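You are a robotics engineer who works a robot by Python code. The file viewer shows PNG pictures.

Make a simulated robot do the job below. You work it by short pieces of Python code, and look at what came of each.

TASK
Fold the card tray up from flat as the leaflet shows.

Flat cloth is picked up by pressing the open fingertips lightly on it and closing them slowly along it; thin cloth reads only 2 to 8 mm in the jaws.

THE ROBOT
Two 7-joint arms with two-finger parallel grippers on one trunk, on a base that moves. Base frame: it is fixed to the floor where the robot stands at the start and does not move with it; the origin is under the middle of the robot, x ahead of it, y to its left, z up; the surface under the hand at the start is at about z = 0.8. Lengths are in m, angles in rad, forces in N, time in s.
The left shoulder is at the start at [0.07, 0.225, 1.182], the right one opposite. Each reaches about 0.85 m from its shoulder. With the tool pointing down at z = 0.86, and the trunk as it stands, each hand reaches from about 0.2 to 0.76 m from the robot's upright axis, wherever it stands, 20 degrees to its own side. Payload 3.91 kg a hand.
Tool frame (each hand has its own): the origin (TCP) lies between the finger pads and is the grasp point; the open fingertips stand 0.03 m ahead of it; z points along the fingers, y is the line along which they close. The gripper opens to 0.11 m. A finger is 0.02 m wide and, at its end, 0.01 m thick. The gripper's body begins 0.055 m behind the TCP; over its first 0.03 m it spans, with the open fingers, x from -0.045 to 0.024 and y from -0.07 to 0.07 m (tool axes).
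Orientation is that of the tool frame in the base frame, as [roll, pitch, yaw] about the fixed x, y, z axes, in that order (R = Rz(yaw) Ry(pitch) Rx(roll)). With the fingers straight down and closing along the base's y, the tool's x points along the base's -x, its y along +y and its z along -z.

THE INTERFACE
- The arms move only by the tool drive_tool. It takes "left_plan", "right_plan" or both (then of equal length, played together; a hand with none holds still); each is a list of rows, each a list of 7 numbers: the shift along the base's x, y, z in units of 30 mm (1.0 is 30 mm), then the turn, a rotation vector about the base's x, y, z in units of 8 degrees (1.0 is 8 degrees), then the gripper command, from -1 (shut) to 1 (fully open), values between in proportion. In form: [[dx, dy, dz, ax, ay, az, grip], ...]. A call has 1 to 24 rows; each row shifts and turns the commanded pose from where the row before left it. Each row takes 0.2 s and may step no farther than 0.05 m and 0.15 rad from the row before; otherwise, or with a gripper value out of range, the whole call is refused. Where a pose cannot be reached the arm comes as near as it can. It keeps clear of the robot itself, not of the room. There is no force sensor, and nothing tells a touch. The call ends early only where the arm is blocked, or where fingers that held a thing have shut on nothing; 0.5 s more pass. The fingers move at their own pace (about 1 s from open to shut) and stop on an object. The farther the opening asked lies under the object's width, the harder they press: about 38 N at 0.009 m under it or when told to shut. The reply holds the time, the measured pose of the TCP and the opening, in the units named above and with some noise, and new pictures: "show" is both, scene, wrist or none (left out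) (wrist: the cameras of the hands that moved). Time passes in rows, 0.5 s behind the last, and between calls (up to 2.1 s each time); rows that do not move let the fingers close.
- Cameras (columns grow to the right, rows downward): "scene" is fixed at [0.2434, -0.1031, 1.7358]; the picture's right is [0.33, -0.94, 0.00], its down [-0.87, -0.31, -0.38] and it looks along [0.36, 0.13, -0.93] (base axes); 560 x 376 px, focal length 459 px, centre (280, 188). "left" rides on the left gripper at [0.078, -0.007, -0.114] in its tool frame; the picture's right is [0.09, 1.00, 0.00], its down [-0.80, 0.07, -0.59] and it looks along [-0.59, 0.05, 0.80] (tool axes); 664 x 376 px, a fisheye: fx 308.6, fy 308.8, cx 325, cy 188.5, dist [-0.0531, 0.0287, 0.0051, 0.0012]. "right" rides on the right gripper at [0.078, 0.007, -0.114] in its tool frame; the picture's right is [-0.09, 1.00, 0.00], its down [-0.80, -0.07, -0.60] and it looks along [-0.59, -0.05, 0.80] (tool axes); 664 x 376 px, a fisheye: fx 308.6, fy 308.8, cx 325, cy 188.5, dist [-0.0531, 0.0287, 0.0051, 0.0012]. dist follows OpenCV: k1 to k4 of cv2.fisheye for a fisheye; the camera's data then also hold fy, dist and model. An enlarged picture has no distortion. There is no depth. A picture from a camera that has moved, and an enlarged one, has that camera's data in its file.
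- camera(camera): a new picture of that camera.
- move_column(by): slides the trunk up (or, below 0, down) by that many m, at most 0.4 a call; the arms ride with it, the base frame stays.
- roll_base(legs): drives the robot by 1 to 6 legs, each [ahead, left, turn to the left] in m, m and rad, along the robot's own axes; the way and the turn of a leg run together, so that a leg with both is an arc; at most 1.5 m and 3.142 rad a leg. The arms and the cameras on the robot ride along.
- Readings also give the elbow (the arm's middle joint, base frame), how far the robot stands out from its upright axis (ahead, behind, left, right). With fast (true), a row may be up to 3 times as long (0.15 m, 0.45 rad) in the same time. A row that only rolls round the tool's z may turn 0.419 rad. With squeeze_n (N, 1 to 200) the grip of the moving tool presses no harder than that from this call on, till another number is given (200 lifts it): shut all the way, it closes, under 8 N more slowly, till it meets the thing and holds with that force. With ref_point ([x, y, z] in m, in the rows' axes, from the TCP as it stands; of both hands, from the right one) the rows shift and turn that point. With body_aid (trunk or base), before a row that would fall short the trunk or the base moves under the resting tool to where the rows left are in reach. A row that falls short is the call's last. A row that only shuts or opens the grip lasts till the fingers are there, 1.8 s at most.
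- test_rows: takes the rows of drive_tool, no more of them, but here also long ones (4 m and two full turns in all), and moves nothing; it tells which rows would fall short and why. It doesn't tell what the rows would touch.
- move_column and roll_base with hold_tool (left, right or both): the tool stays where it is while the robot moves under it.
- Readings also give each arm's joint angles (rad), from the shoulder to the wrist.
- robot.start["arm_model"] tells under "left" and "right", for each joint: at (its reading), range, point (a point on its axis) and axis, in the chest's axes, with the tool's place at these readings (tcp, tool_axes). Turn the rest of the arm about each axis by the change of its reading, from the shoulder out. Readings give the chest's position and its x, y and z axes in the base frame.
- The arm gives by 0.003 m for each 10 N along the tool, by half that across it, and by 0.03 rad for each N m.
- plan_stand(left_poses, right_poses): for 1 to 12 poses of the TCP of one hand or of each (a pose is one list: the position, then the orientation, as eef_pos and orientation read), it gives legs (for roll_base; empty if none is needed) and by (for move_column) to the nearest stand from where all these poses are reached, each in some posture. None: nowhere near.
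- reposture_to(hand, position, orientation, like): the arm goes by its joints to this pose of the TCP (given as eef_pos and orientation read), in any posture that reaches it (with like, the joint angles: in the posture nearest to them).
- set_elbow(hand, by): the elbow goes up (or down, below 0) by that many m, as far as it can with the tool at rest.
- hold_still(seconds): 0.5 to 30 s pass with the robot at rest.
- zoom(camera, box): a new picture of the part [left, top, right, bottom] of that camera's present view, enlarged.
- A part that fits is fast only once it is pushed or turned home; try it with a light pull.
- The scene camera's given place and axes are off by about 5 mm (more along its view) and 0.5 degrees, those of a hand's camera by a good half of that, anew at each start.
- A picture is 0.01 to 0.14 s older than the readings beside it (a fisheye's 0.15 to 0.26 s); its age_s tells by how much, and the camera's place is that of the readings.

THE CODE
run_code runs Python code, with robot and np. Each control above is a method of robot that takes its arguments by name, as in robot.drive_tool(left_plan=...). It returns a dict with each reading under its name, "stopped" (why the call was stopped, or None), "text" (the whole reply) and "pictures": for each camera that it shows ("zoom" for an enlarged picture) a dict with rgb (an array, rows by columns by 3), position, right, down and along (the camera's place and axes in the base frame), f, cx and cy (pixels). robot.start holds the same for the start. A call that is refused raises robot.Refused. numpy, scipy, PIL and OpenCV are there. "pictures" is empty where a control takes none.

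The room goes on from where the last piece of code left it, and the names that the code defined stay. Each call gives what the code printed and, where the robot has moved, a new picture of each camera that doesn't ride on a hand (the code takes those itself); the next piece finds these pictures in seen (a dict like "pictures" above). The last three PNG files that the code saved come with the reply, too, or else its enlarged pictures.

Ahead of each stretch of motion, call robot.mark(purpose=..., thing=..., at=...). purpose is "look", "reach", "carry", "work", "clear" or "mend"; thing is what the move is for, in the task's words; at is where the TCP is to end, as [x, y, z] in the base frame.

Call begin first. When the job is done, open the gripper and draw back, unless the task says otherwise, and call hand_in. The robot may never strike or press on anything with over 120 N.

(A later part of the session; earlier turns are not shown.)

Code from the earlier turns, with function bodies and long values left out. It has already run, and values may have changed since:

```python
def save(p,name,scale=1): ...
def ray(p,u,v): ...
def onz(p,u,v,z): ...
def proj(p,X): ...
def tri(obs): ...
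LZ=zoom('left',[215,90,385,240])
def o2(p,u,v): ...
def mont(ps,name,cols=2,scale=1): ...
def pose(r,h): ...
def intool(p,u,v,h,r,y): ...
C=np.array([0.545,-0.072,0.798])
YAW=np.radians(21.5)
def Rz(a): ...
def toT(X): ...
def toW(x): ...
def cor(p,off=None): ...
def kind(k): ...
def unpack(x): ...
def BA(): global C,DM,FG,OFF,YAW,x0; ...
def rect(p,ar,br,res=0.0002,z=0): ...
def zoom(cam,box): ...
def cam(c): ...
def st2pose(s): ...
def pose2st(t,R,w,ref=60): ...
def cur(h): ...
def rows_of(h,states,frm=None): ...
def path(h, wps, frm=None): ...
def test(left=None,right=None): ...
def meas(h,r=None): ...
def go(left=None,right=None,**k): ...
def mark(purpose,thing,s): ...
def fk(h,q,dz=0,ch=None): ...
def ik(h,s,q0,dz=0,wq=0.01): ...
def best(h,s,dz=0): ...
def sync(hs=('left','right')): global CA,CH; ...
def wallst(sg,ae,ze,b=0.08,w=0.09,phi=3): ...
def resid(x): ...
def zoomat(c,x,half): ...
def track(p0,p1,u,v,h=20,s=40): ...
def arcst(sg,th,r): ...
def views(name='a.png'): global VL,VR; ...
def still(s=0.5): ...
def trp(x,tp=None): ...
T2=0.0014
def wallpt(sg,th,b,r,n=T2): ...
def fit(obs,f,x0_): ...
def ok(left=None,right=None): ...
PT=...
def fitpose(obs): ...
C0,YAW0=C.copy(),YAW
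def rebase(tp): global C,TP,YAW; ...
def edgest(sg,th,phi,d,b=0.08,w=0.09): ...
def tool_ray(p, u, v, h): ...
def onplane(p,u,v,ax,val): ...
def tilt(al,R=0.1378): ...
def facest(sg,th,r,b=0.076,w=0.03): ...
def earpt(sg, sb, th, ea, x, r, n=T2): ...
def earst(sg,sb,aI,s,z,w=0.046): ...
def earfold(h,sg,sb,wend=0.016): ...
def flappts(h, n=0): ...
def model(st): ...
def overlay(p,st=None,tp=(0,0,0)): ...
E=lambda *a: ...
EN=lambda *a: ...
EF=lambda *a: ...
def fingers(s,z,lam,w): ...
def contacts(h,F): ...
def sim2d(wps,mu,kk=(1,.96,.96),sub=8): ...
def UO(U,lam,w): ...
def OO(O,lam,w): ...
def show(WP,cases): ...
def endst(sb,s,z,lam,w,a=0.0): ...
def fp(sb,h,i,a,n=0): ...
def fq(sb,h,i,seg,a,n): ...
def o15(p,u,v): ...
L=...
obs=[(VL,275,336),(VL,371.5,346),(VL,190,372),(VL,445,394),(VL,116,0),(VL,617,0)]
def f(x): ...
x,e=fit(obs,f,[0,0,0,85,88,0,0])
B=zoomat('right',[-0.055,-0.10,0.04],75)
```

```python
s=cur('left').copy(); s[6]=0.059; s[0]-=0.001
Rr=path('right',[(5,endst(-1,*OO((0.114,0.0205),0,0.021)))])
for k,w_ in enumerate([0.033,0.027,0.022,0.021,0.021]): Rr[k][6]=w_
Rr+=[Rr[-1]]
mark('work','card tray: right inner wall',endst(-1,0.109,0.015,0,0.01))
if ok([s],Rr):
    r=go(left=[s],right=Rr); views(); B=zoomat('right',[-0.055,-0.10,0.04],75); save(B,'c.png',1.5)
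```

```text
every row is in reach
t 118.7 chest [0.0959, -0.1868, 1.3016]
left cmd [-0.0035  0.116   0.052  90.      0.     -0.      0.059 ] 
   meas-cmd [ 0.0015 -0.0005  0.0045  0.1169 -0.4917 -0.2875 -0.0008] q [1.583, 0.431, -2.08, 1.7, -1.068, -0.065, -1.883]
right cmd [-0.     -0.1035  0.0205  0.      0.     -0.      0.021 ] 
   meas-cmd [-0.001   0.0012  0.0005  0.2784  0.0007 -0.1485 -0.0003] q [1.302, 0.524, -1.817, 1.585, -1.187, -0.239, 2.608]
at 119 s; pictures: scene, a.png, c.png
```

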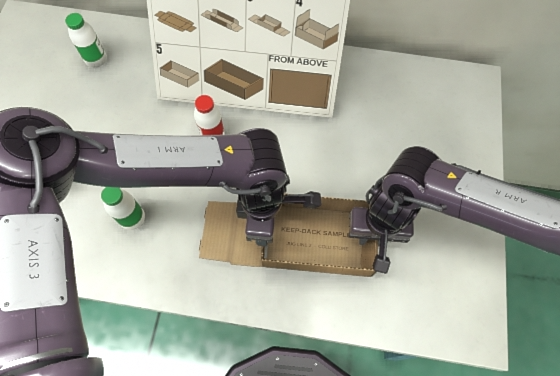

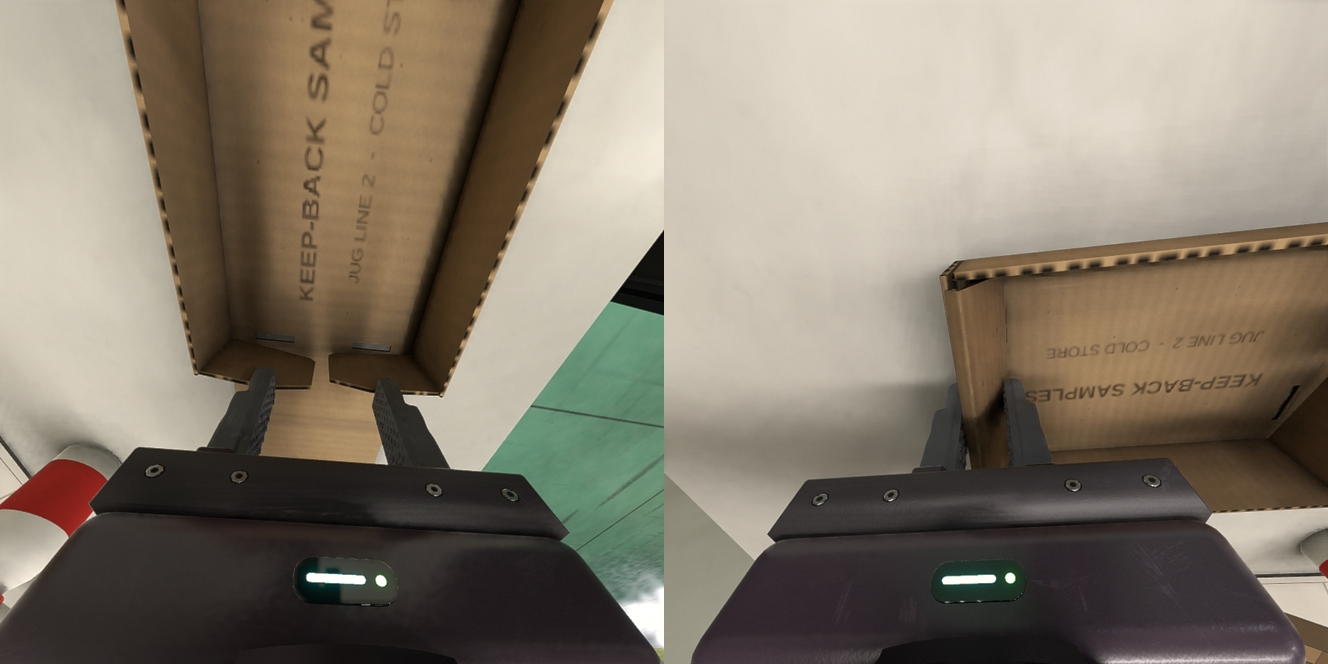

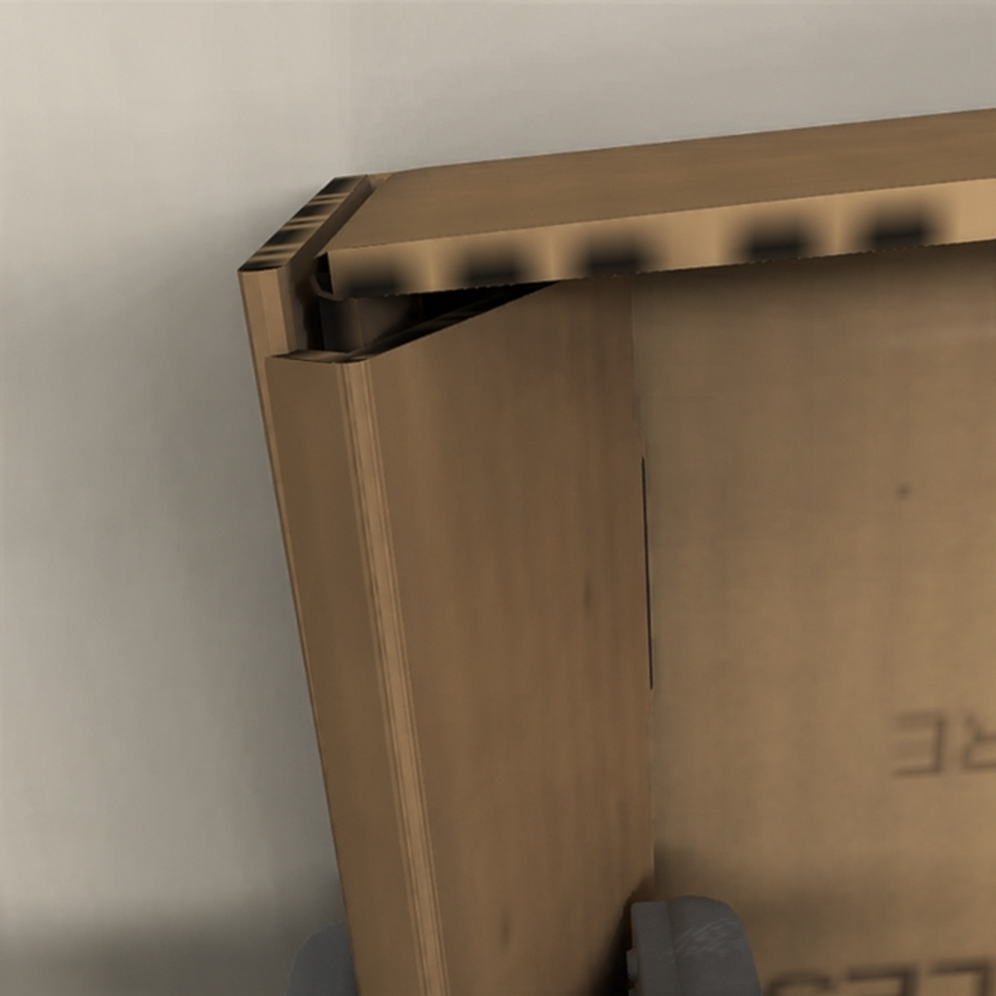

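```python
Rr=path('right',[(2,endst(-1,0.1075,0.017,0,0.009)),(3,endst(-1,0.1095,0.010,0,0.0075))]); Rr[0][6]=0.013
Rr+=[Rr[-1]]*2
r=go(right=Rr); views(); B=zoomat('right',[-0.055,-0.10,0.04],75); save(B,'c.png',1.5)
```

```text
t 120.1 chest [0.0954, -0.1885, 1.3025]
left cmd [-0.0035  0.116   0.052  90.      0.     -0.      0.059 ] 
   meas-cmd [ 0.0016 -0.0007  0.0045  0.1174 -0.492  -0.1729 -0.0008] q [1.58, 0.429, -2.08, 1.695, -1.066, -0.065, -1.885]
right cmd [ 0.     -0.1095  0.01    0.      0.     -0.      0.0075] 
   meas-cmd [-0.0003  0.002   0.0037  0.2784  0.0007 -0.1485  0.0021] q [1.302, 0.527, -1.845, 1.569, -1.155, -0.232, 2.588]
at 120 s; pictures: scene, a.png, c.png
```

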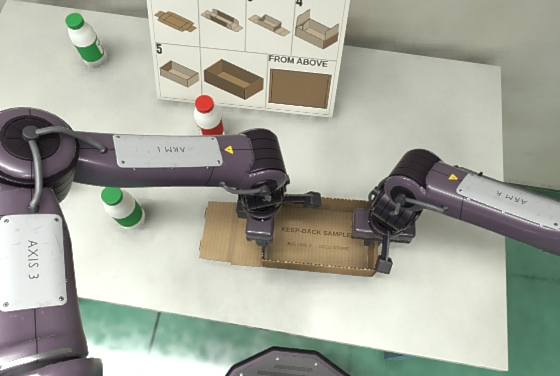

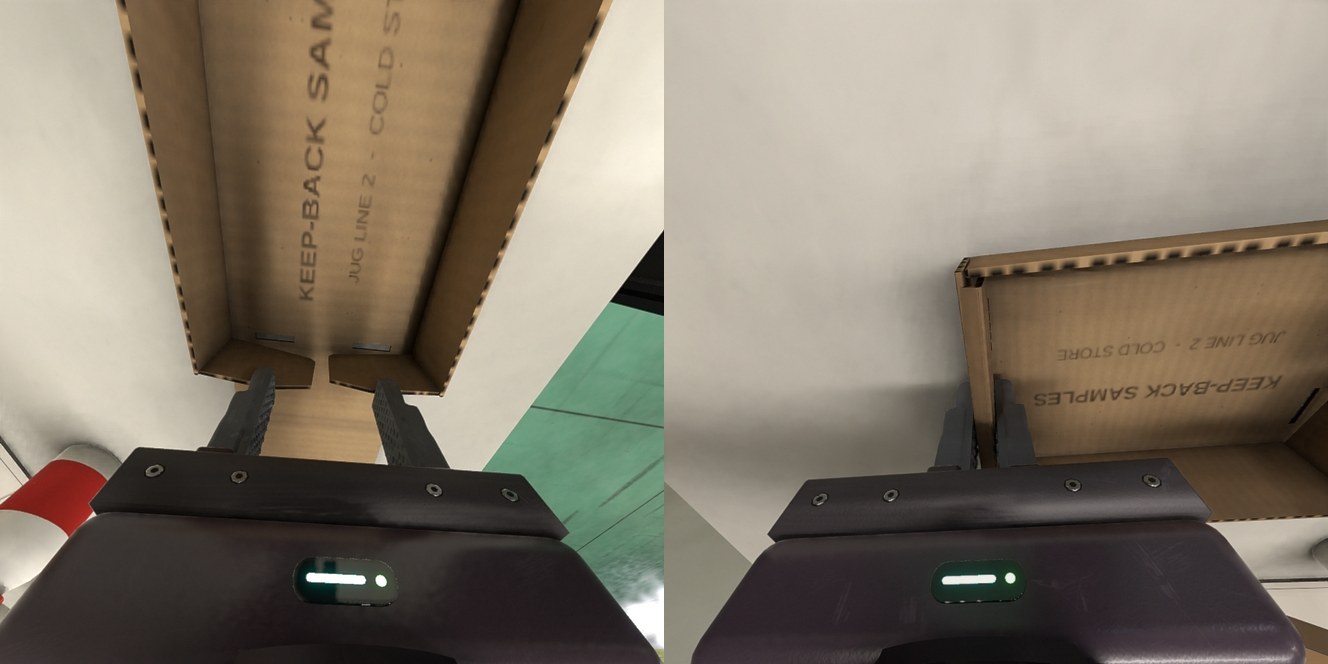

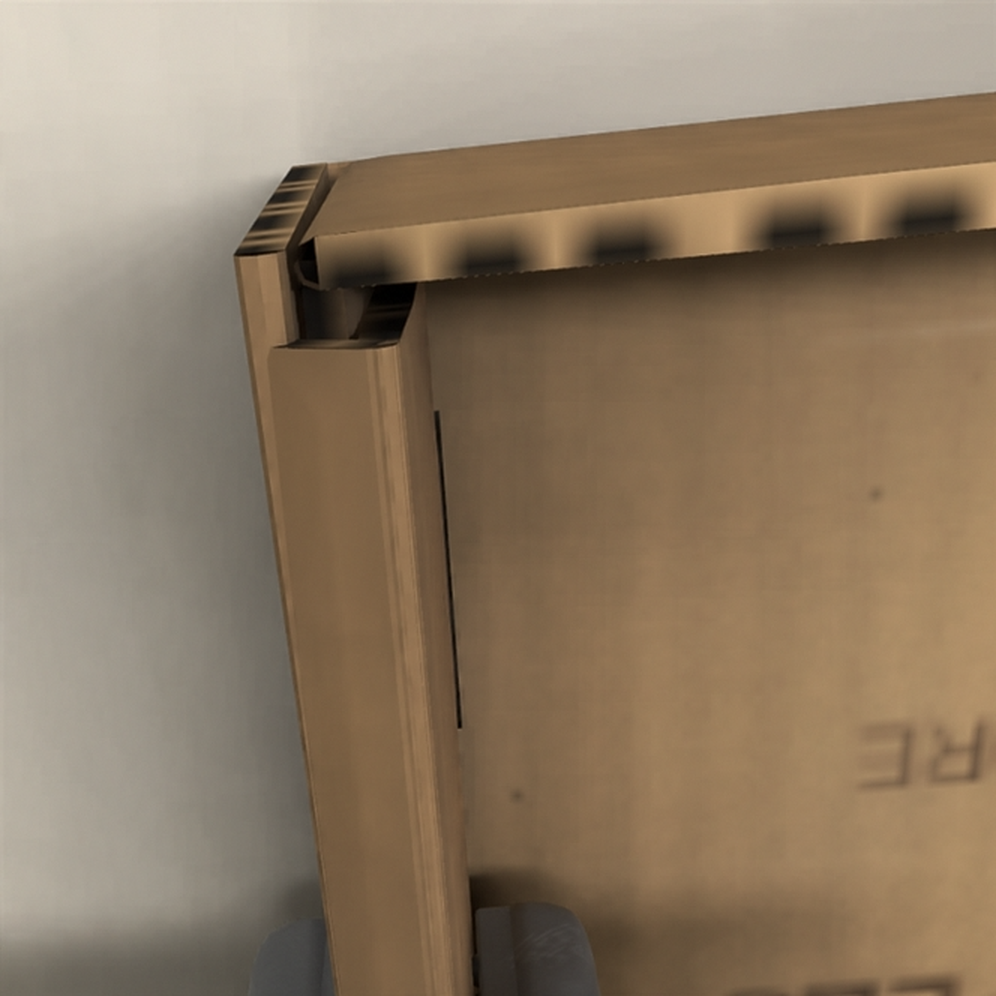

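```python
print(r['text'])
A=zoomat('scene',[-0.035,-0.107,0.025],28); B1=zoomat('right',[-0.04,-0.106,0.0],35); B2=zoomat('right',[-0.064,-0.11,0.06],28); save(A,'a.png',2); mont([B1,B2],'b.png')
obs=[o15(B,*q) for q in[(234,255),(270,349),(367,348),(399,344),(291,166),(441,411),(462,728),(316,238),(318,289)]]
def f(x):
    h=x[4:7]; return trp([fq(-1,h,1,0,-.07,-T2),fq(-1,h,1,1,-.0662,-T2),fq(-1,h,2,1,-.066,-T2),fq(-1,h,2,2,-.066,-T2),[-.07,-.1145,.005],[-.0505,-.1045,0],[-.022,-.1045,0],wallpt(-1,x[3],-.1103,.0627,-T2),wallpt(-1,x[3],-.1103,.0627,T2)],x)+[0,0,x[7]]
print(fit(obs,f,[0,0,0,90,90,85,95,0]))
```

```text
time_s: 120.1
left_eef_pos: [0.4969, 0.015, 0.8895]
left_orientation: [-3.133, 0.003, -1.32]
left_grip_width: 0.0582
left_joint angles: [1.58, 0.429, -2.08, 1.695, -1.066, -0.065, -1.885]
left_elbow: [0.3475, 0.2218, 1.2931]
right_eef_pos: [0.5535, -0.2005, 0.8467]
right_orientation: [3.139, 0.0, -2.888]
right_grip_width: 0.0096
right_joint angles: [1.302, 0.527, -1.845, 1.569, -1.155, -0.232, 2.588]
right_elbow: [0.4946, -0.458, 1.2255]
right joints allow a turn about the tool's z of: [0.524, -5.934]
trunk travel left (down, up): [-0.797, 0.143]
robot x, y, heading: [0.0914, -0.1879, 0.245]
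stands out: [0.52, 0.265, 0.41, 0.434]
chest position: [0.0954, -0.1885, 1.3025]
chest axes: [[0.9703, 0.2419, -0.0029], [-0.2419, 0.9703, -0.0002], [0.0028, 0.0009, 1.0]]
(array([-0.0012,  0.0019,  0.1241, 89.7512, 90.4367, 57.8007, 63.1456,  0.    ]), array([ 3.4,  1.6, -5.7, -3. ,  2. ,  1.3,  0.4,  2.1,  2.9, -1.2, -0.3, -1.1,  0.8, -2. , -2.7, -3.8,  0.5,  4.2]))
at 120 s; pictures: a.png, b.png
```

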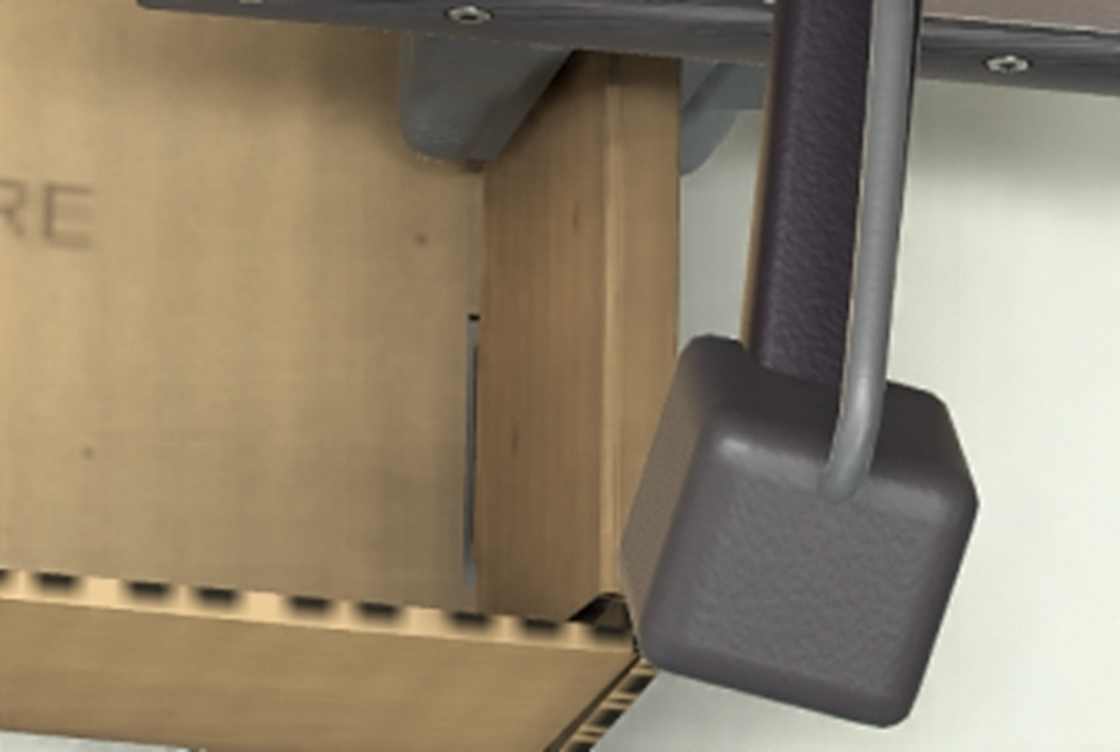

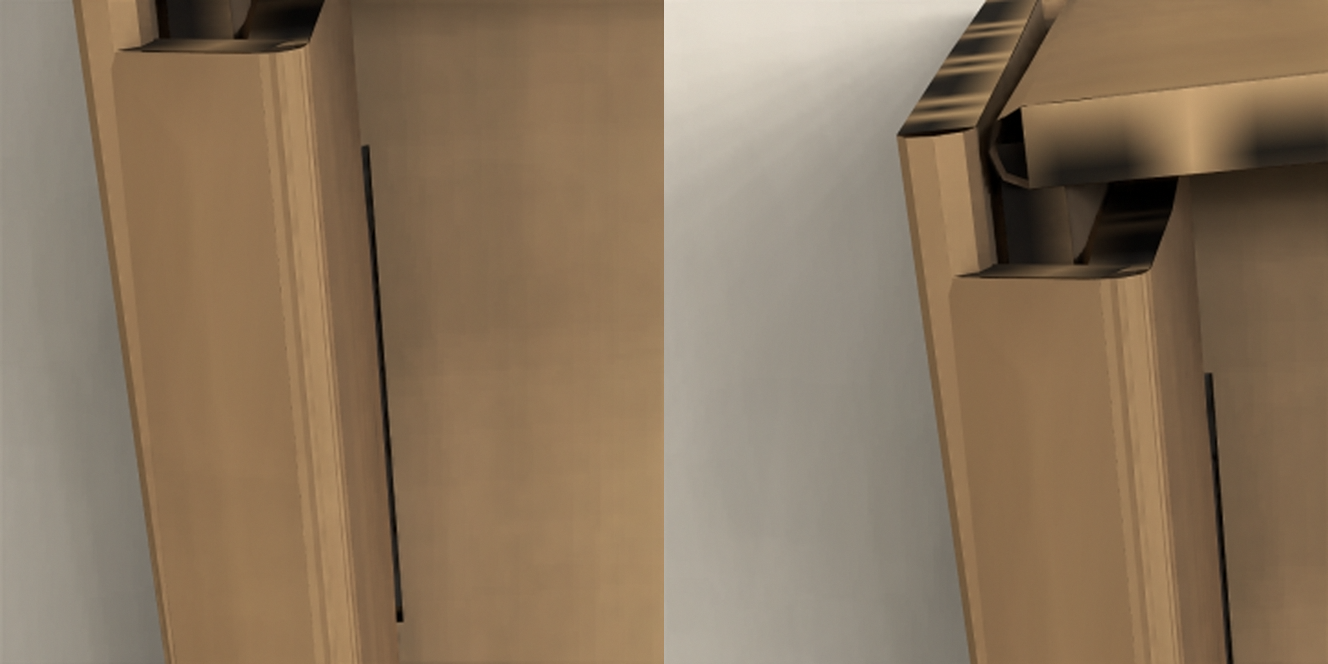

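```python
Rr=[endst(-1,0.109,z_,0,0.0043) for z_ in(0.008,0.005,0.002,0.002,0.002)]
r=go(right=Rr); B1=zoomat('right',[-0.04,-0.106,0.0],35); B2=zoomat('right',[-0.064,-0.11,0.06],28)
Rr=[endst(-1,0.108,0.010,0,0.02)]*4
r=go(right=Rr); B3=zoomat('right',[-0.04,-0.106,0.0],35); B4=zoomat('right',[-0.064,-0.11,0.06],28); mont([B1,B2,B3,B4],'b.png'); views()
```

```text
t 121.3 chest [0.095, -0.1884, 1.3015]
left cmd [-0.0035  0.116   0.052  90.      0.     -0.      0.059 ] 
   meas-cmd [ 0.0015 -0.0006  0.0045  0.1173 -0.5493 -0.173  -0.0008] q [1.578, 0.429, -2.08, 1.691, -1.065, -0.063, -1.888]
right cmd [ 0.     -0.109   0.002   0.      0.     -0.      0.0043] 
   meas-cmd [ 0.0004  0.0026  0.0092  0.1065 -0.2291 -0.0344  0.0043] q [1.297, 0.522, -1.845, 1.557, -1.152, -0.236, 2.583]
t 122.2 chest [0.0965, -0.1883, 1.3023]
left cmd [-0.0035  0.116   0.052  90.      0.     -0.      0.059 ] 
   meas-cmd [ 0.0017 -0.0005  0.0045  0.0597 -0.5494 -0.2298 -0.0008] q [1.581, 0.431, -2.08, 1.698, -1.068, -0.065, -1.883]
right cmd [-0.    -0.108  0.01   0.     0.    -0.     0.02 ] 
   meas-cmd [-0.0003  0.001  -0.0017  0.1065 -0.2291 -0.0344 -0.0001] q [1.293, 0.527, -1.845, 1.567, -1.15, -0.243, 2.587]
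at 122 s; pictures: scene, b.png, a.png
```

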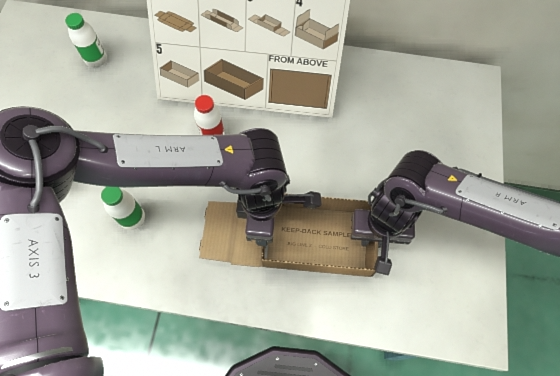

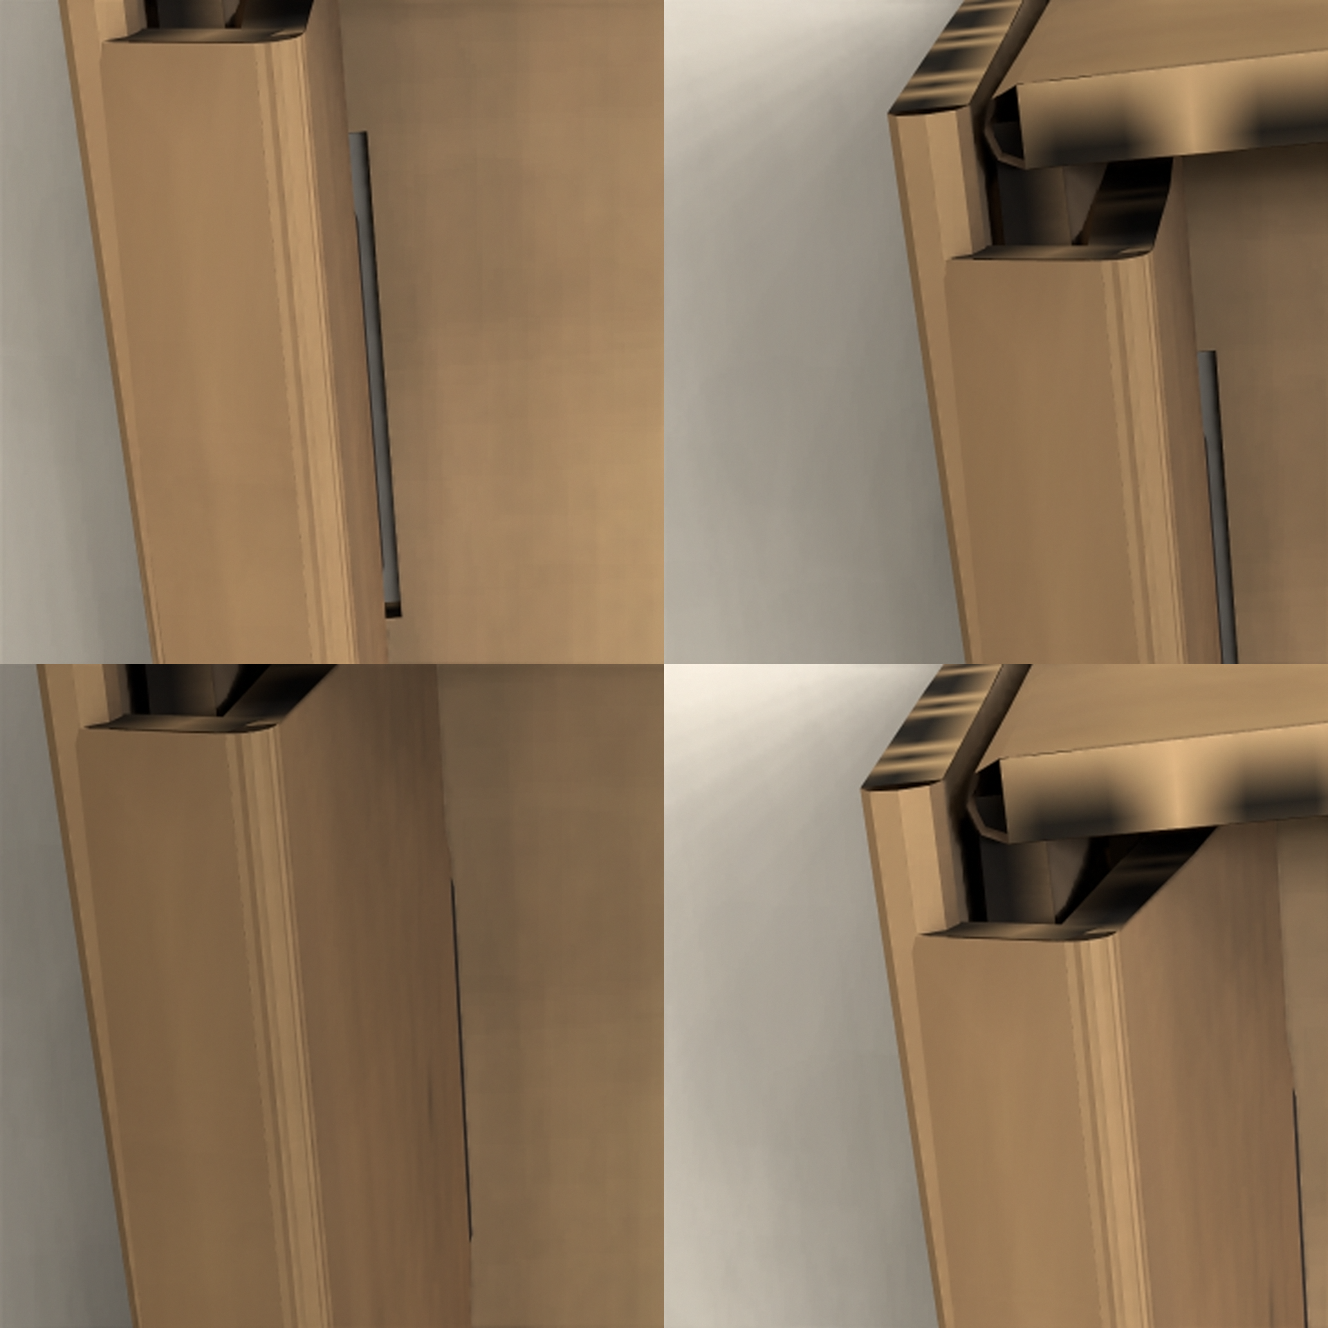

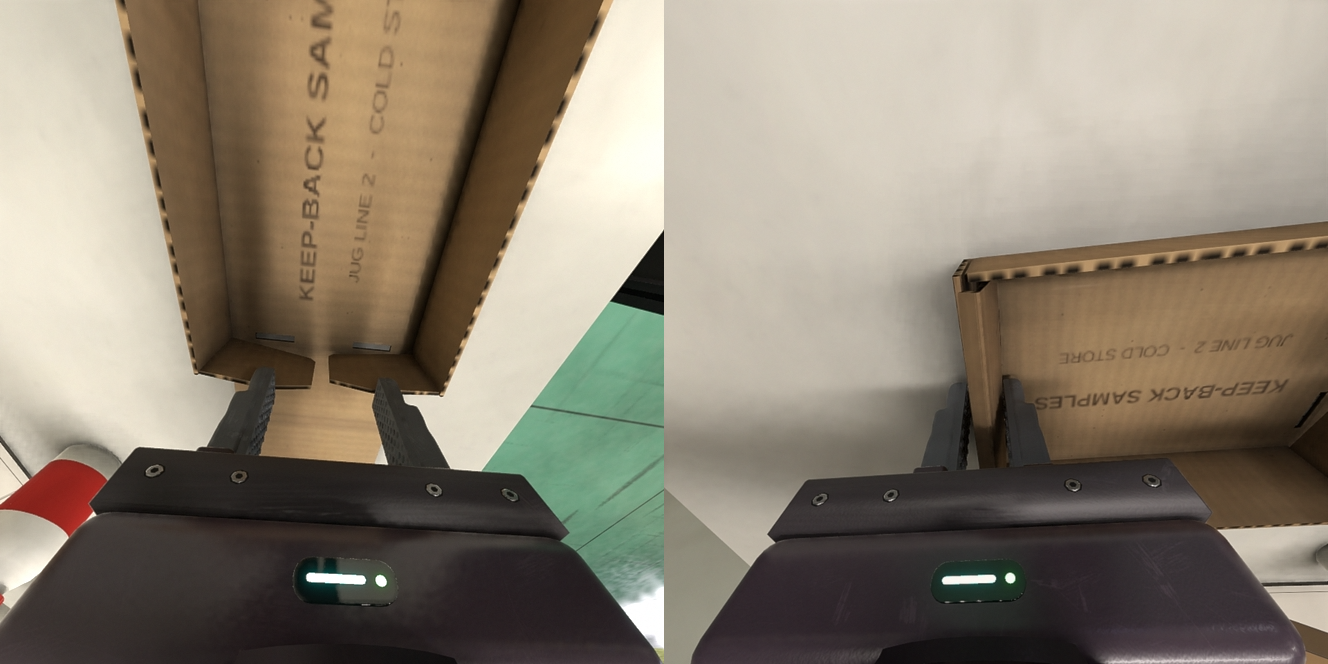

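```python
def patch(p,u,v): return p['rgb'][v-12:v+12,u-4:u+4].reshape(-1,3).mean(0).round(1)
print('pinched',patch(B2,905-664,190),patch(B2,924-664,190),patch(B2,955-664,190),'strip',patch(B2,1000-664,320),patch(B2,1060-664,320))
print('released',patch(B4,897-664,865-664),patch(B4,928-664,865-664),'strip',patch(B4,970-664,1000-664),patch(B4,1030-664,1000-664))
e0,e1=onplane(B1,366,132,2,0),onplane(B1,401,617,2,0); print(e0,e1)
for z_ in(0,0.002,0.004): print(z_,onplane(B1,356,210,2,z_)[0]-e0[0],onplane(B1,383,570,2,z_)[0]-e1[0])
print([toT(onz(cor(LZ),u/2-.25,v/2-.25,C[2]))@Rz(YAW0-YAW) for u,v in[(1102,494),(1126,588),(409,657),(464,770)]])
im=B1['rgb'][100:640,320:430]; save({'rgb':np.ascontiguousarray(im.transpose(1,0,2))},'a.png',2.5)
```

```text
pinched [127.3 100.2  70.2] [153.3 122.2  87. ] [165.3 132.8  94.4] strip [141.1 110.3  78. ] [143.5 112.5  79.8]
released [173.6 139.   98.9] [186.2 149.8 107.8] strip [154.9 121.5  86.2] [154.  121.1  85.8]
[-0.0519 -0.103   0.    ] [-0.0233 -0.1029  0.    ]
0 0.004091387397294088 -0.003150220622063077
0.002 0.0036541917375030597 -0.003868150513090897
0.004 0.003216996077712024 -0.004586080404118717
[array([-0.0201,  0.2561,  0.    ]), array([0.001, 0.256, 0.   ]), array([-0.0235,  0.1154,  0.    ]), array([0.0049, 0.1154, 0.    ])]
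at 122 s; pictures: a.png
```

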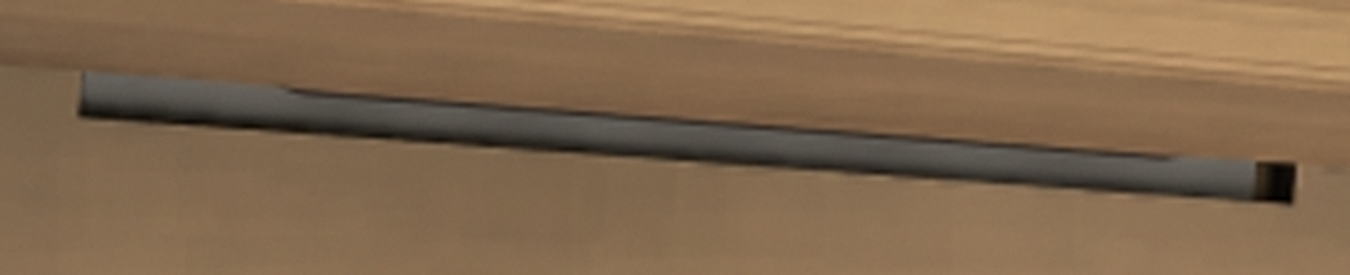

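```python
def tq(left=None,right=None):
    n=max(len(left or []),len(right or []))
    return robot.test_rows(**{h+'_plan':rows_of(h,list(s)+[s[-1]]*(n-len(s))) for h,s in(('left',left),('right',right)) if s})['text'][:150]
for aR,zR,lR in[(0.0,0.012,0),(0.04,0.012,0),(0.04,0.03,0),(0.03,0.015,15),(0.03,0.015,25)]:
    for la,lb in[(-30,0),(-25,20),(-15,35),(0,50)]:
        print(aR,zR,lR,la,lb,tq(left=[[0,0.1,0.085,90,0,0,0],[-0.05,-0.09,0.08,90,la,lb,0],[-0.05,-0.107,0.058,90,la,lb,0]],right=[[aR,-0.108,zR,0,lR,0,0.009]]))
```

```text
0.0 0.012 0 -30 0 left hand would fall short: row 2, 3 (row 2: the arm would meet the other arm; short by 0.036 m and 0.087 rad; another posture of the arm reaches the 
0.0 0.012 0 -25 20 every row is in reach
0.0 0.012 0 -15 35 every row is in reach
0.0 0.012 0 0 50 every row is in reach
0.04 0.012 0 -30 0 every row is in reach
0.04 0.012 0 -25 20 every row is in reach
0.04 0.012 0 -15 35 every row is in reach
0.04 0.012 0 0 50 every row is in reach
0.04 0.03 0 -30 0 every row is in reach
0.04 0.03 0 -25 20 every row is in reach
0.04 0.03 0 -15 35 every row is in reach
0.04 0.03 0 0 50 every row is in reach
0.03 0.015 15 -30 0 every row is in reach
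0.03 0.015 15 -25 20 every row is in reach
0.03 0.015 15 -15 35 every row is in reach
0.03 0.015 15 0 50 every row is in reach
0.03 0.015 25 -30 0 every row is in reach
0.03 0.015 25 -25 20 every row is in reach
0.03 0.015 25 -15 35 every row is in reach
0.03 0.015 25 0 50 every row is in reach
at 122 s; pictures: scene
```

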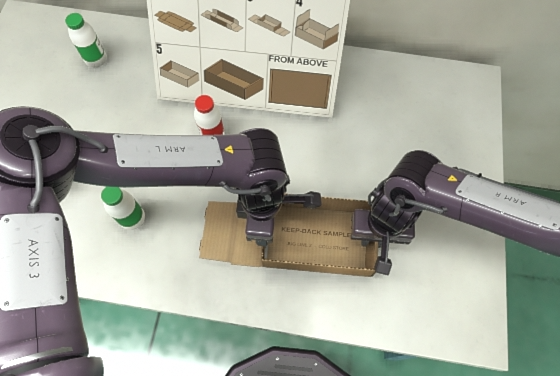

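```python
from scipy.spatial import cKDTree
def boxpts(x,y,z,d=0.005):
    g=np.meshgrid(*[np.linspace(a,b,max(2,int(np.ceil((b-a)/d))+1)) for a,b in(x,y,z)],indexing='ij'); P_=np.stack(g,-1)
    m=np.ones(P_.shape[:3],bool); m[1:-1,1:-1,1:-1]=False; return P_[m]
def cyl(r,z0,z1):
    a,z=np.meshgrid(np.linspace(0,6.28,50),np.arange(z0,z1+1e-6,.005)); return np.c_[r*np.cos(a).ravel(),r*np.sin(a).ravel(),z.ravel()]
FIX={'body':boxpts((-.045,.026),(-.06,.06),(-.112,-.05)),'flange':cyl(.042,-.15,-.11),'wrist':cyl(.062,-.24,-.15),'cam':boxpts((.065,.11),(-.024,.024),(-.15,-.10)),'bracket':boxpts((.03,.09),(-.015,.015),(-.175,-.118))}
def cloud(s):
    t,R,w=st2pose(s); parts=dict(FIX)
    parts['fingers']=np.vstack([b*[1,sg,1] for sg in(-1,1) for b in(boxpts((-.01,.01),(w/2,w/2+.009),(.008,.029)),boxpts((-.012,.012),(w/2,w/2+.02),(-.055,.008)))])
    return np.vstack(list(parts.values()))@R.T+t,sum([[k]*len(v) for k,v in parts.items()],[])
def gap(sl,sr):
    a,na=cloud(sl); b,nb=cloud(sr); d,j=cKDTree(b).query(a); i=d.argmin(); return round(float(d[i]),3),na[i],nb[j[i]]
for aR,zR,lR in[(0.0,0.012,0),(0.045,0.012,0),(0.045,0.03,0),(0.03,0.015,15),(0.04,0.015,15),(0.03,0.015,25)]:
    print(aR,zR,lR,[(la,lb,gap([-0.052,-0.107,0.068,90,la,lb,0],[aR,-0.108,zR,0,lR,0,0.009])) for la,lb in[(-30,0),(-25,10),(-25,20),(-15,35),(0,50)]])
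```

```text
0.0 0.012 0 [(-30, 0, (0.001, 'body', 'flange')), (-25, 10, (0.0, 'body', 'bracket')), (-25, 20, (0.0, 'body', 'bracket')), (-15, 35, (0.001, 'body', 'wrist')), (0, 50, (0.001, 'body', 'body'))]
0.045 0.012 0 [(-30, 0, (0.001, 'body', 'cam')), (-25, 10, (0.001, 'body', 'bracket')), (-25, 20, (0.0, 'body', 'bracket')), (-15, 35, (0.002, 'body', 'cam')), (0, 50, (0.011, 'body', 'body'))]
0.045 0.03 0 [(-30, 0, (0.001, 'body', 'cam')), (-25, 10, (0.0, 'body', 'cam')), (-25, 20, (0.001, 'body', 'cam')), (-15, 35, (0.003, 'cam', 'cam')), (0, 50, (0.011, 'body', 'body'))]
0.03 0.015 15 [(-30, 0, (0.002, 'body', 'cam')), (-25, 10, (0.001, 'body', 'cam')), (-25, 20, (0.002, 'body', 'cam')), (-15, 35, (0.005, 'body', 'cam')), (0, 50, (0.016, 'cam', 'cam'))]
0.04 0.015 15 [(-30, 0, (0.007, 'body', 'cam')), (-25, 10, (0.001, 'body', 'cam')), (-25, 20, (0.002, 'body', 'cam')), (-15, 35, (0.006, 'body', 'cam')), (0, 50, (0.018, 'cam', 'cam'))]
0.03 0.015 25 [(-30, 0, (0.027, 'body', 'cam')), (-25, 10, (0.02, 'body', 'cam')), (-25, 20, (0.02, 'body', 'cam')), (-15, 35, (0.016, 'body', 'cam')), (0, 50, (0.034, 'body', 'cam'))]
at 122 s; pictures: none, as the robot has not moved
```

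```python
for aR,lR in[(0.0,-20),(-0.02,-15),(-0.02,-25),(-0.035,-10),(-0.035,-20)]:
    for aL,la,lb in[(0.05,0,10),(0.05,8,15),(0.05,15,20)]:
        sl=[aL,-0.107,0.068,180,la,lb,0]; sr=[aR,-0.108,0.014,0,lR,0,0.009]
        print(aR,lR,aL,la,lb,gap(sl,sr),tq(left=[[0,0.1,0.085,100,0,0,0],[aL,-0.09,0.08,180,la,lb,0],sl[:2]+[0.055]+sl[3:]],right=[sr]))
```

```text
0.0 -20 0.05 0 10 (0.003, 'body', 'body') every row is in reach
0.0 -20 0.05 8 15 (0.013, 'body', 'body') every row is in reach
0.0 -20 0.05 15 20 (0.021, 'body', 'body') every row is in reach
-0.02 -15 0.05 0 10 (0.01, 'wrist', 'wrist') every row is in reach
-0.02 -15 0.05 8 15 (0.022, 'body', 'body') every row is in reach
-0.02 -15 0.05 15 20 (0.031, 'body', 'body') every row is in reach
-0.02 -25 0.05 0 10 (0.03, 'body', 'body') every row is in reach
-0.02 -25 0.05 8 15 (0.04, 'body', 'body') every row is in reach
-0.02 -25 0.05 15 20 (0.048, 'body', 'body') every row is in reach
-0.035 -10 0.05 0 10 (0.005, 'wrist', 'wrist') every row is in reach
-0.035 -10 0.05 8 15 (0.027, 'body', 'body') every row is in reach
-0.035 -10 0.05 15 20 (0.036, 'body', 'body') every row is in reach
-0.035 -20 0.05 0 10 (0.035, 'body', 'body') every row is in reach
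-0.035 -20 0.05 8 15 (0.045, 'body', 'body') every row is in reach
-0.035 -20 0.05 15 20 (0.054, 'body', 'body') every row is in reach
at 122 s; pictures: scene
```

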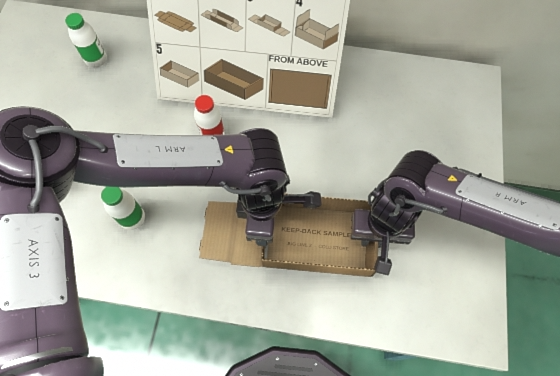

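```python
sR=[0.0,-0.108,0.017,0,-28,0,0.02]; sP=[0.05,-0.106,0.076,180,8,10,0]
print(gap(sP[:2]+[0.066]+sP[3:],sR[:6]+[0.009]))
Rr=path('right',[(6,sR)]); Rr[-1][6]=0.012; Rr+=[sR[:6]+[0.005]]*3
L=[cur('left')]*9+path('left',[(2,[-0.002,0.113,0.075,94,0,0,0.05]),(7,[0.04,0.0,0.088,146,4,6,0.0]),(6,sP)])
print(min(gap(l,Rr[-1]) for l in L[9:]))
mark('work','card tray: right inner wall top',sP)
if ok(L,Rr):
    r=go(left=L,right=Rr); views()
```

```text
(0.027, 'body', 'body')
(0.016, 'body', 'body')
step too long left 0.023076327118383252 0.1583147033517906
at 122 s; pictures: none, as the robot has not moved
```

```python
if ok(None,Rr):
    r=go(right=Rr)
    L=path('left',[(3,[0.002,0.11,0.078,97,0,0,0.04]),(7,[0.05,0.005,0.088,148,7,7,0.0]),(7,sP)])
    print(min(gap(l,cur('right')) for l in L))
    if ok(L):
        r=go(left=L+[L[-1]]); views()
```

```text
every row is in reach
t 125.0 chest [0.0954, -0.1881, 1.3016]
left cmd [-0.0035  0.116   0.052  90.      0.     -0.      0.059 ] 
   meas-cmd [ 0.0015 -0.001   0.0044  0.0597 -0.5494 -0.2298 -0.0005] q [1.581, 0.431, -2.08, 1.698, -1.068, -0.065, -1.885]
right cmd [ -0.     -0.108   0.017   0.    -28.     -0.      0.005] 
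   meas-cmd [-0.0021 -0.0008 -0.0008  0.1553 -0.0176 -0.0447  0.004 ] q [1.26, 0.675, -2.0, 1.915, -0.757, -0.869, 2.562]
(0.028, 'body', 'body')
step too long left 0.02091145175333456 0.1550845925496034
at 125 s; pictures: scene
```

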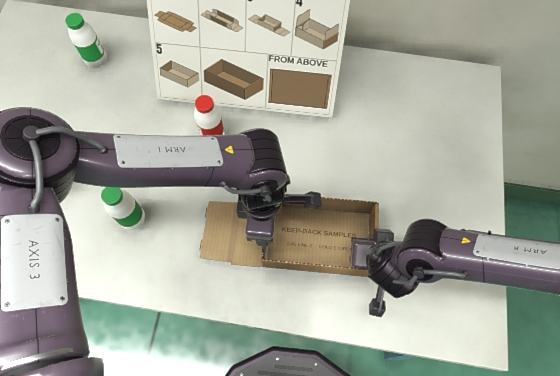

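```python
A0=zoomat('scene',[0.04,-0.107,0.025],28); save(A0,'b.png',2)
L=path('left',[(3,[0.002,0.11,0.078,99,0,0,0.04]),(7,[0.05,0.005,0.088,145,7,7,0.0]),(7,sP)])
g=min(gap(l,cur('right')) for l in L); print(g)
if g[0]>0.02 and ok(L):
    r=go(left=L+[L[-1]]); views()
```

```text
(0.027, 'body', 'body')
every row is in reach
t 129.6 chest [0.0969, -0.189, 1.3017]
left cmd [  0.05   -0.106   0.076 180.      8.     10.      0.   ] 
   meas-cmd [-0.0003  0.0003  0.0009  0.0606  0.106  -0.5099  0.    ] q [1.36, -0.213, -1.731, 0.747, -1.281, 0.15, -0.593]
right cmd [ -0.     -0.108   0.017   0.    -28.     -0.      0.005] 
   meas-cmd [-0.0018 -0.0025 -0.0005  0.0407 -0.0177  0.0113  0.0039] q [1.26, 0.677, -2.0, 1.916, -0.759, -0.869, 2.562]
at 130 s; pictures: scene, b.png, a.png
```

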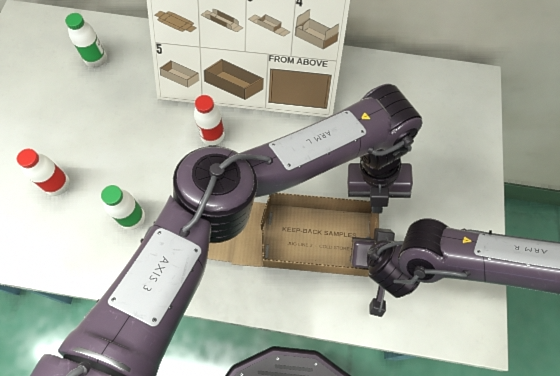

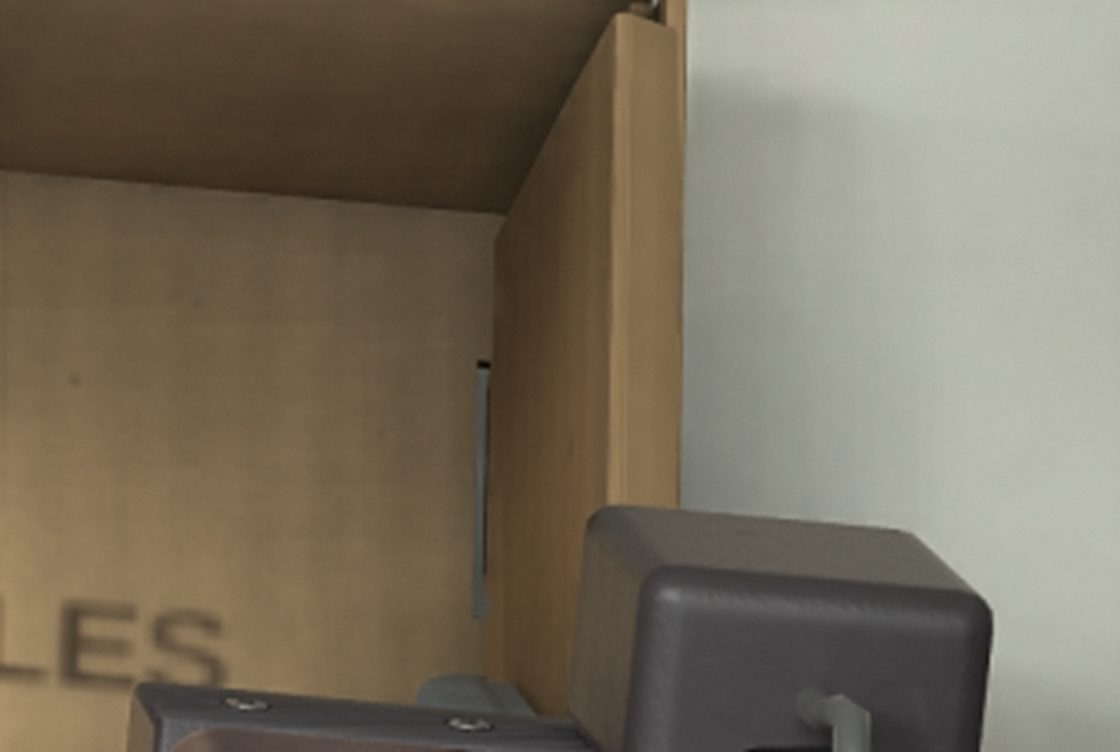

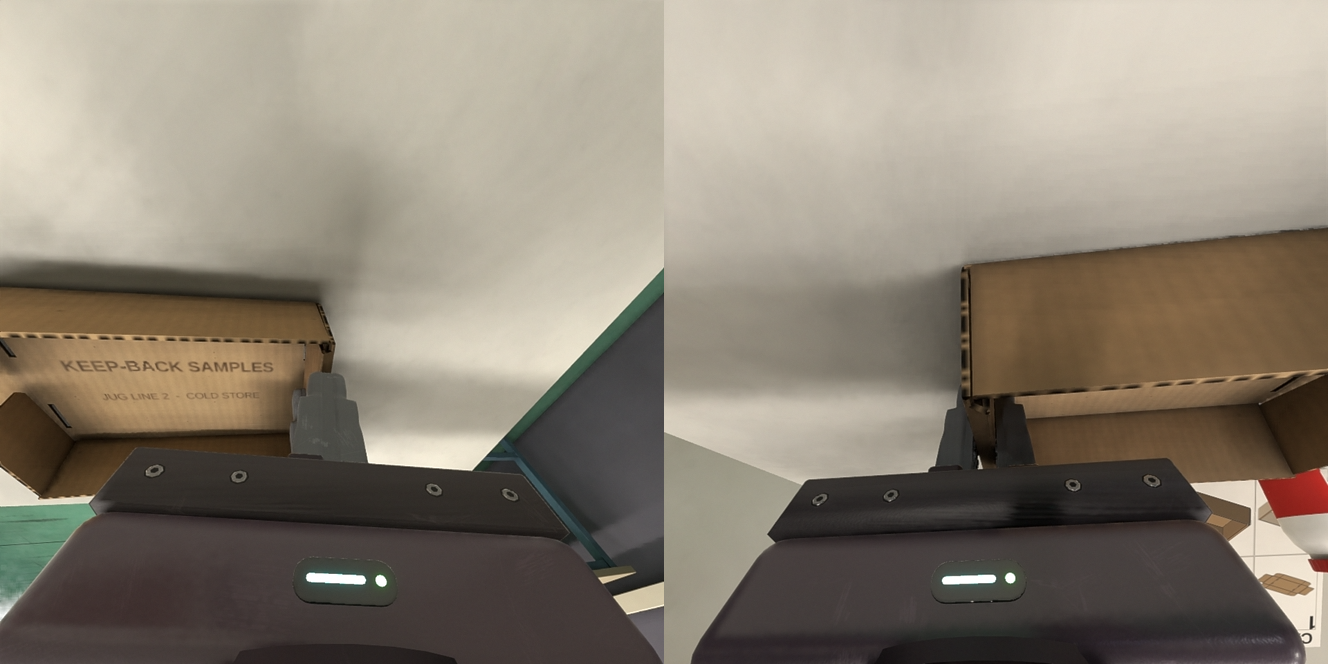

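```python
B1=zoomat('right',[-0.066,-0.109,0.062],28); B2=zoomat('left',[0.06,-0.108,0.064],35)
print(onplane(VL,320,352,2,0.065),onplane(VL,333,352,2,0.063))
L=path('left',[(5,sP[:2]+[0.055]+sP[3:])]); L+=[L[-1]]*2
r=go(left=L)
B3=zoomat('right',[-0.066,-0.109,0.062],28); B4=zoomat('left',[0.06,-0.108,0.064],35); mont([B1,B2,B3,B4],'b.png')
```

```text
[ 0.068  -0.1033  0.065 ] [ 0.067  -0.1115  0.063 ]
t 131.1 chest [0.0941, -0.189, 1.3022]
left cmd [  0.05   -0.106   0.055 180.      8.     10.      0.   ] 
   meas-cmd [-0.     -0.0008  0.0119 -0.1068 -0.0933 -0.1881  0.    ] q [1.339, -0.234, -1.751, 0.696, -1.257, 0.159, -0.62]
right cmd [ -0.     -0.108   0.017   0.    -28.     -0.      0.005] 
   meas-cmd [-0.0018 -0.0024 -0.0006  0.0575 -0.0175 -0.27    0.004 ] q [1.262, 0.677, -2.002, 1.908, -0.747, -0.859, 2.553]
at 131 s; pictures: scene, b.png
```

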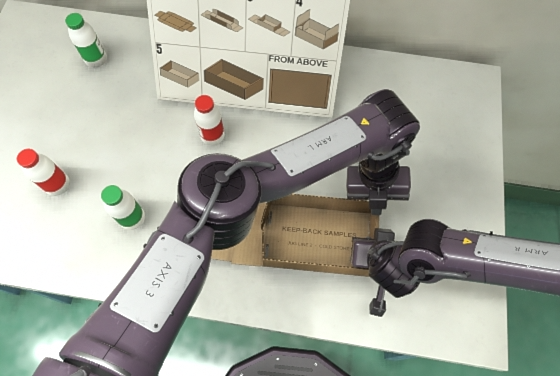

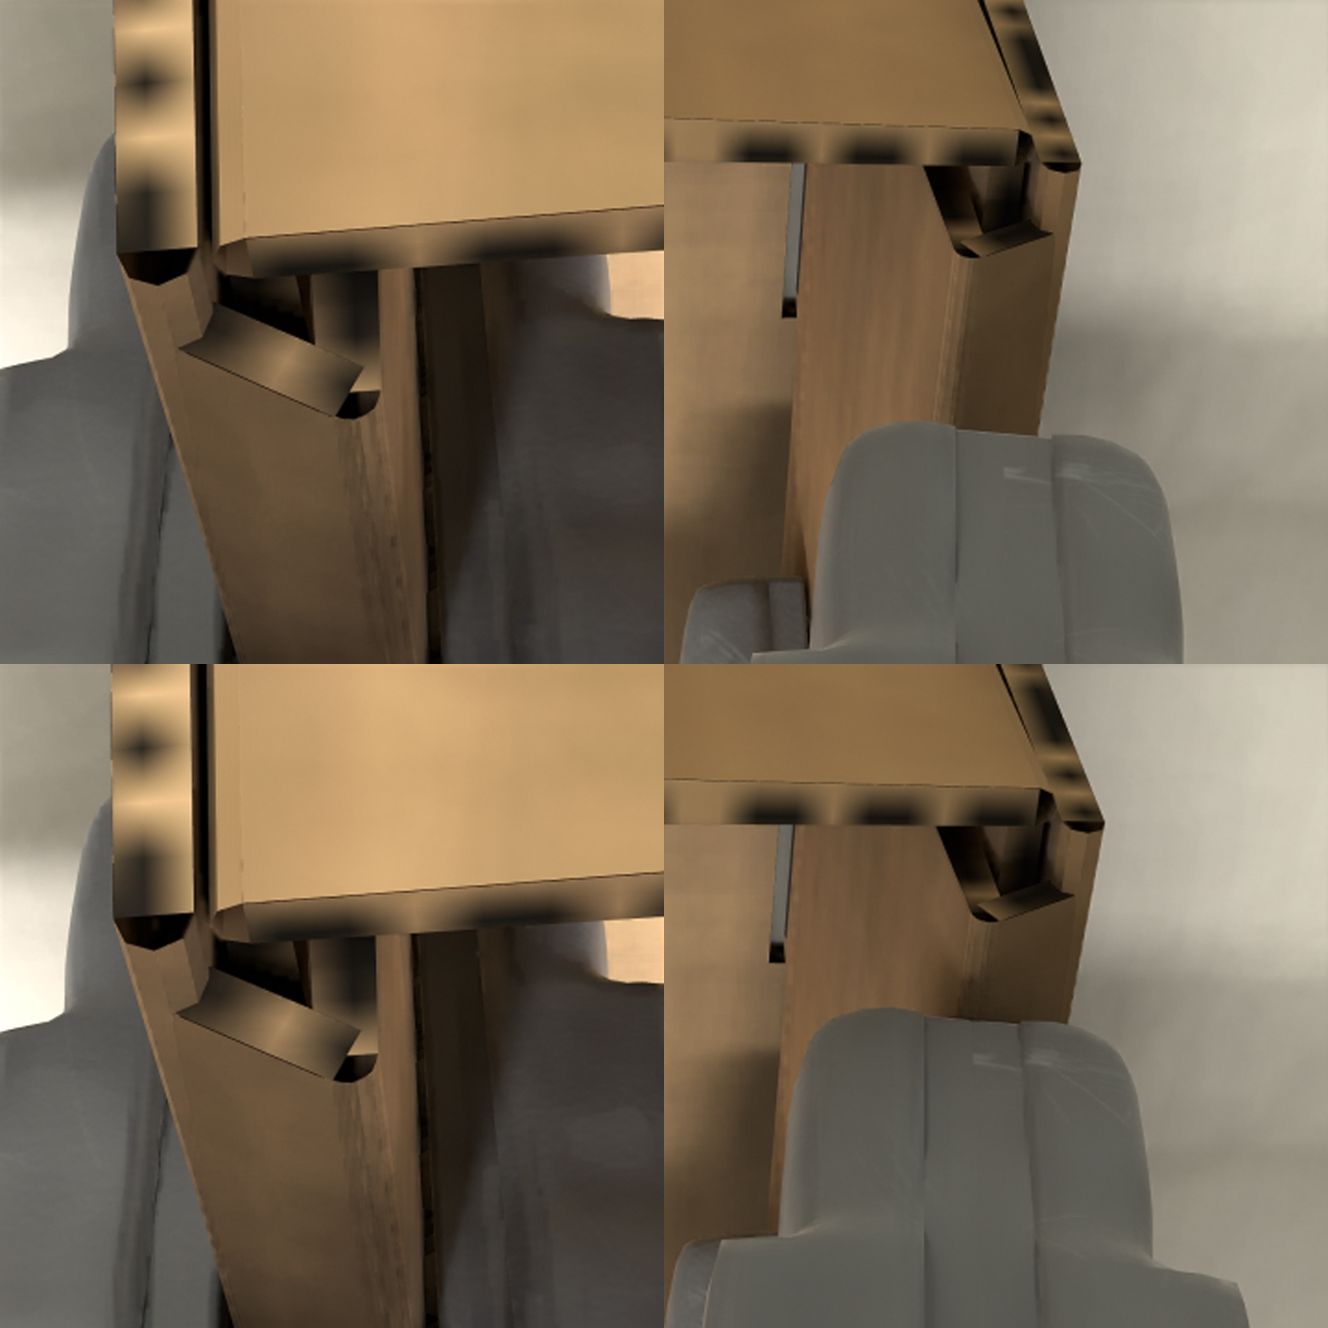

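```python
s=cur('right').copy(); s[6]=0.0084
r=go(right=[s]*3)
B3=zoomat('right',[-0.066,-0.109,0.062],28); B4=zoomat('left',[0.06,-0.108,0.064],35); mont([B3,B4],'b.png')
```

```text
t 131.9 chest [0.0941, -0.189, 1.302]
left cmd [  0.05   -0.106   0.055 180.      8.     10.      0.   ] 
   meas-cmd [ 0.     -0.0009  0.0119 -0.1068 -0.0933 -0.1881  0.    ] q [1.339, -0.234, -1.751, 0.696, -1.257, 0.161, -0.621]
right cmd [ -0.      -0.108    0.017    0.     -28.      -0.       0.0084] 
   meas-cmd [-0.0018 -0.0023 -0.0006  0.0002 -0.0177 -0.2419  0.0006] q [1.262, 0.677, -2.002, 1.908, -0.749, -0.859, 2.555]
at 132 s; pictures: scene, b.png
```

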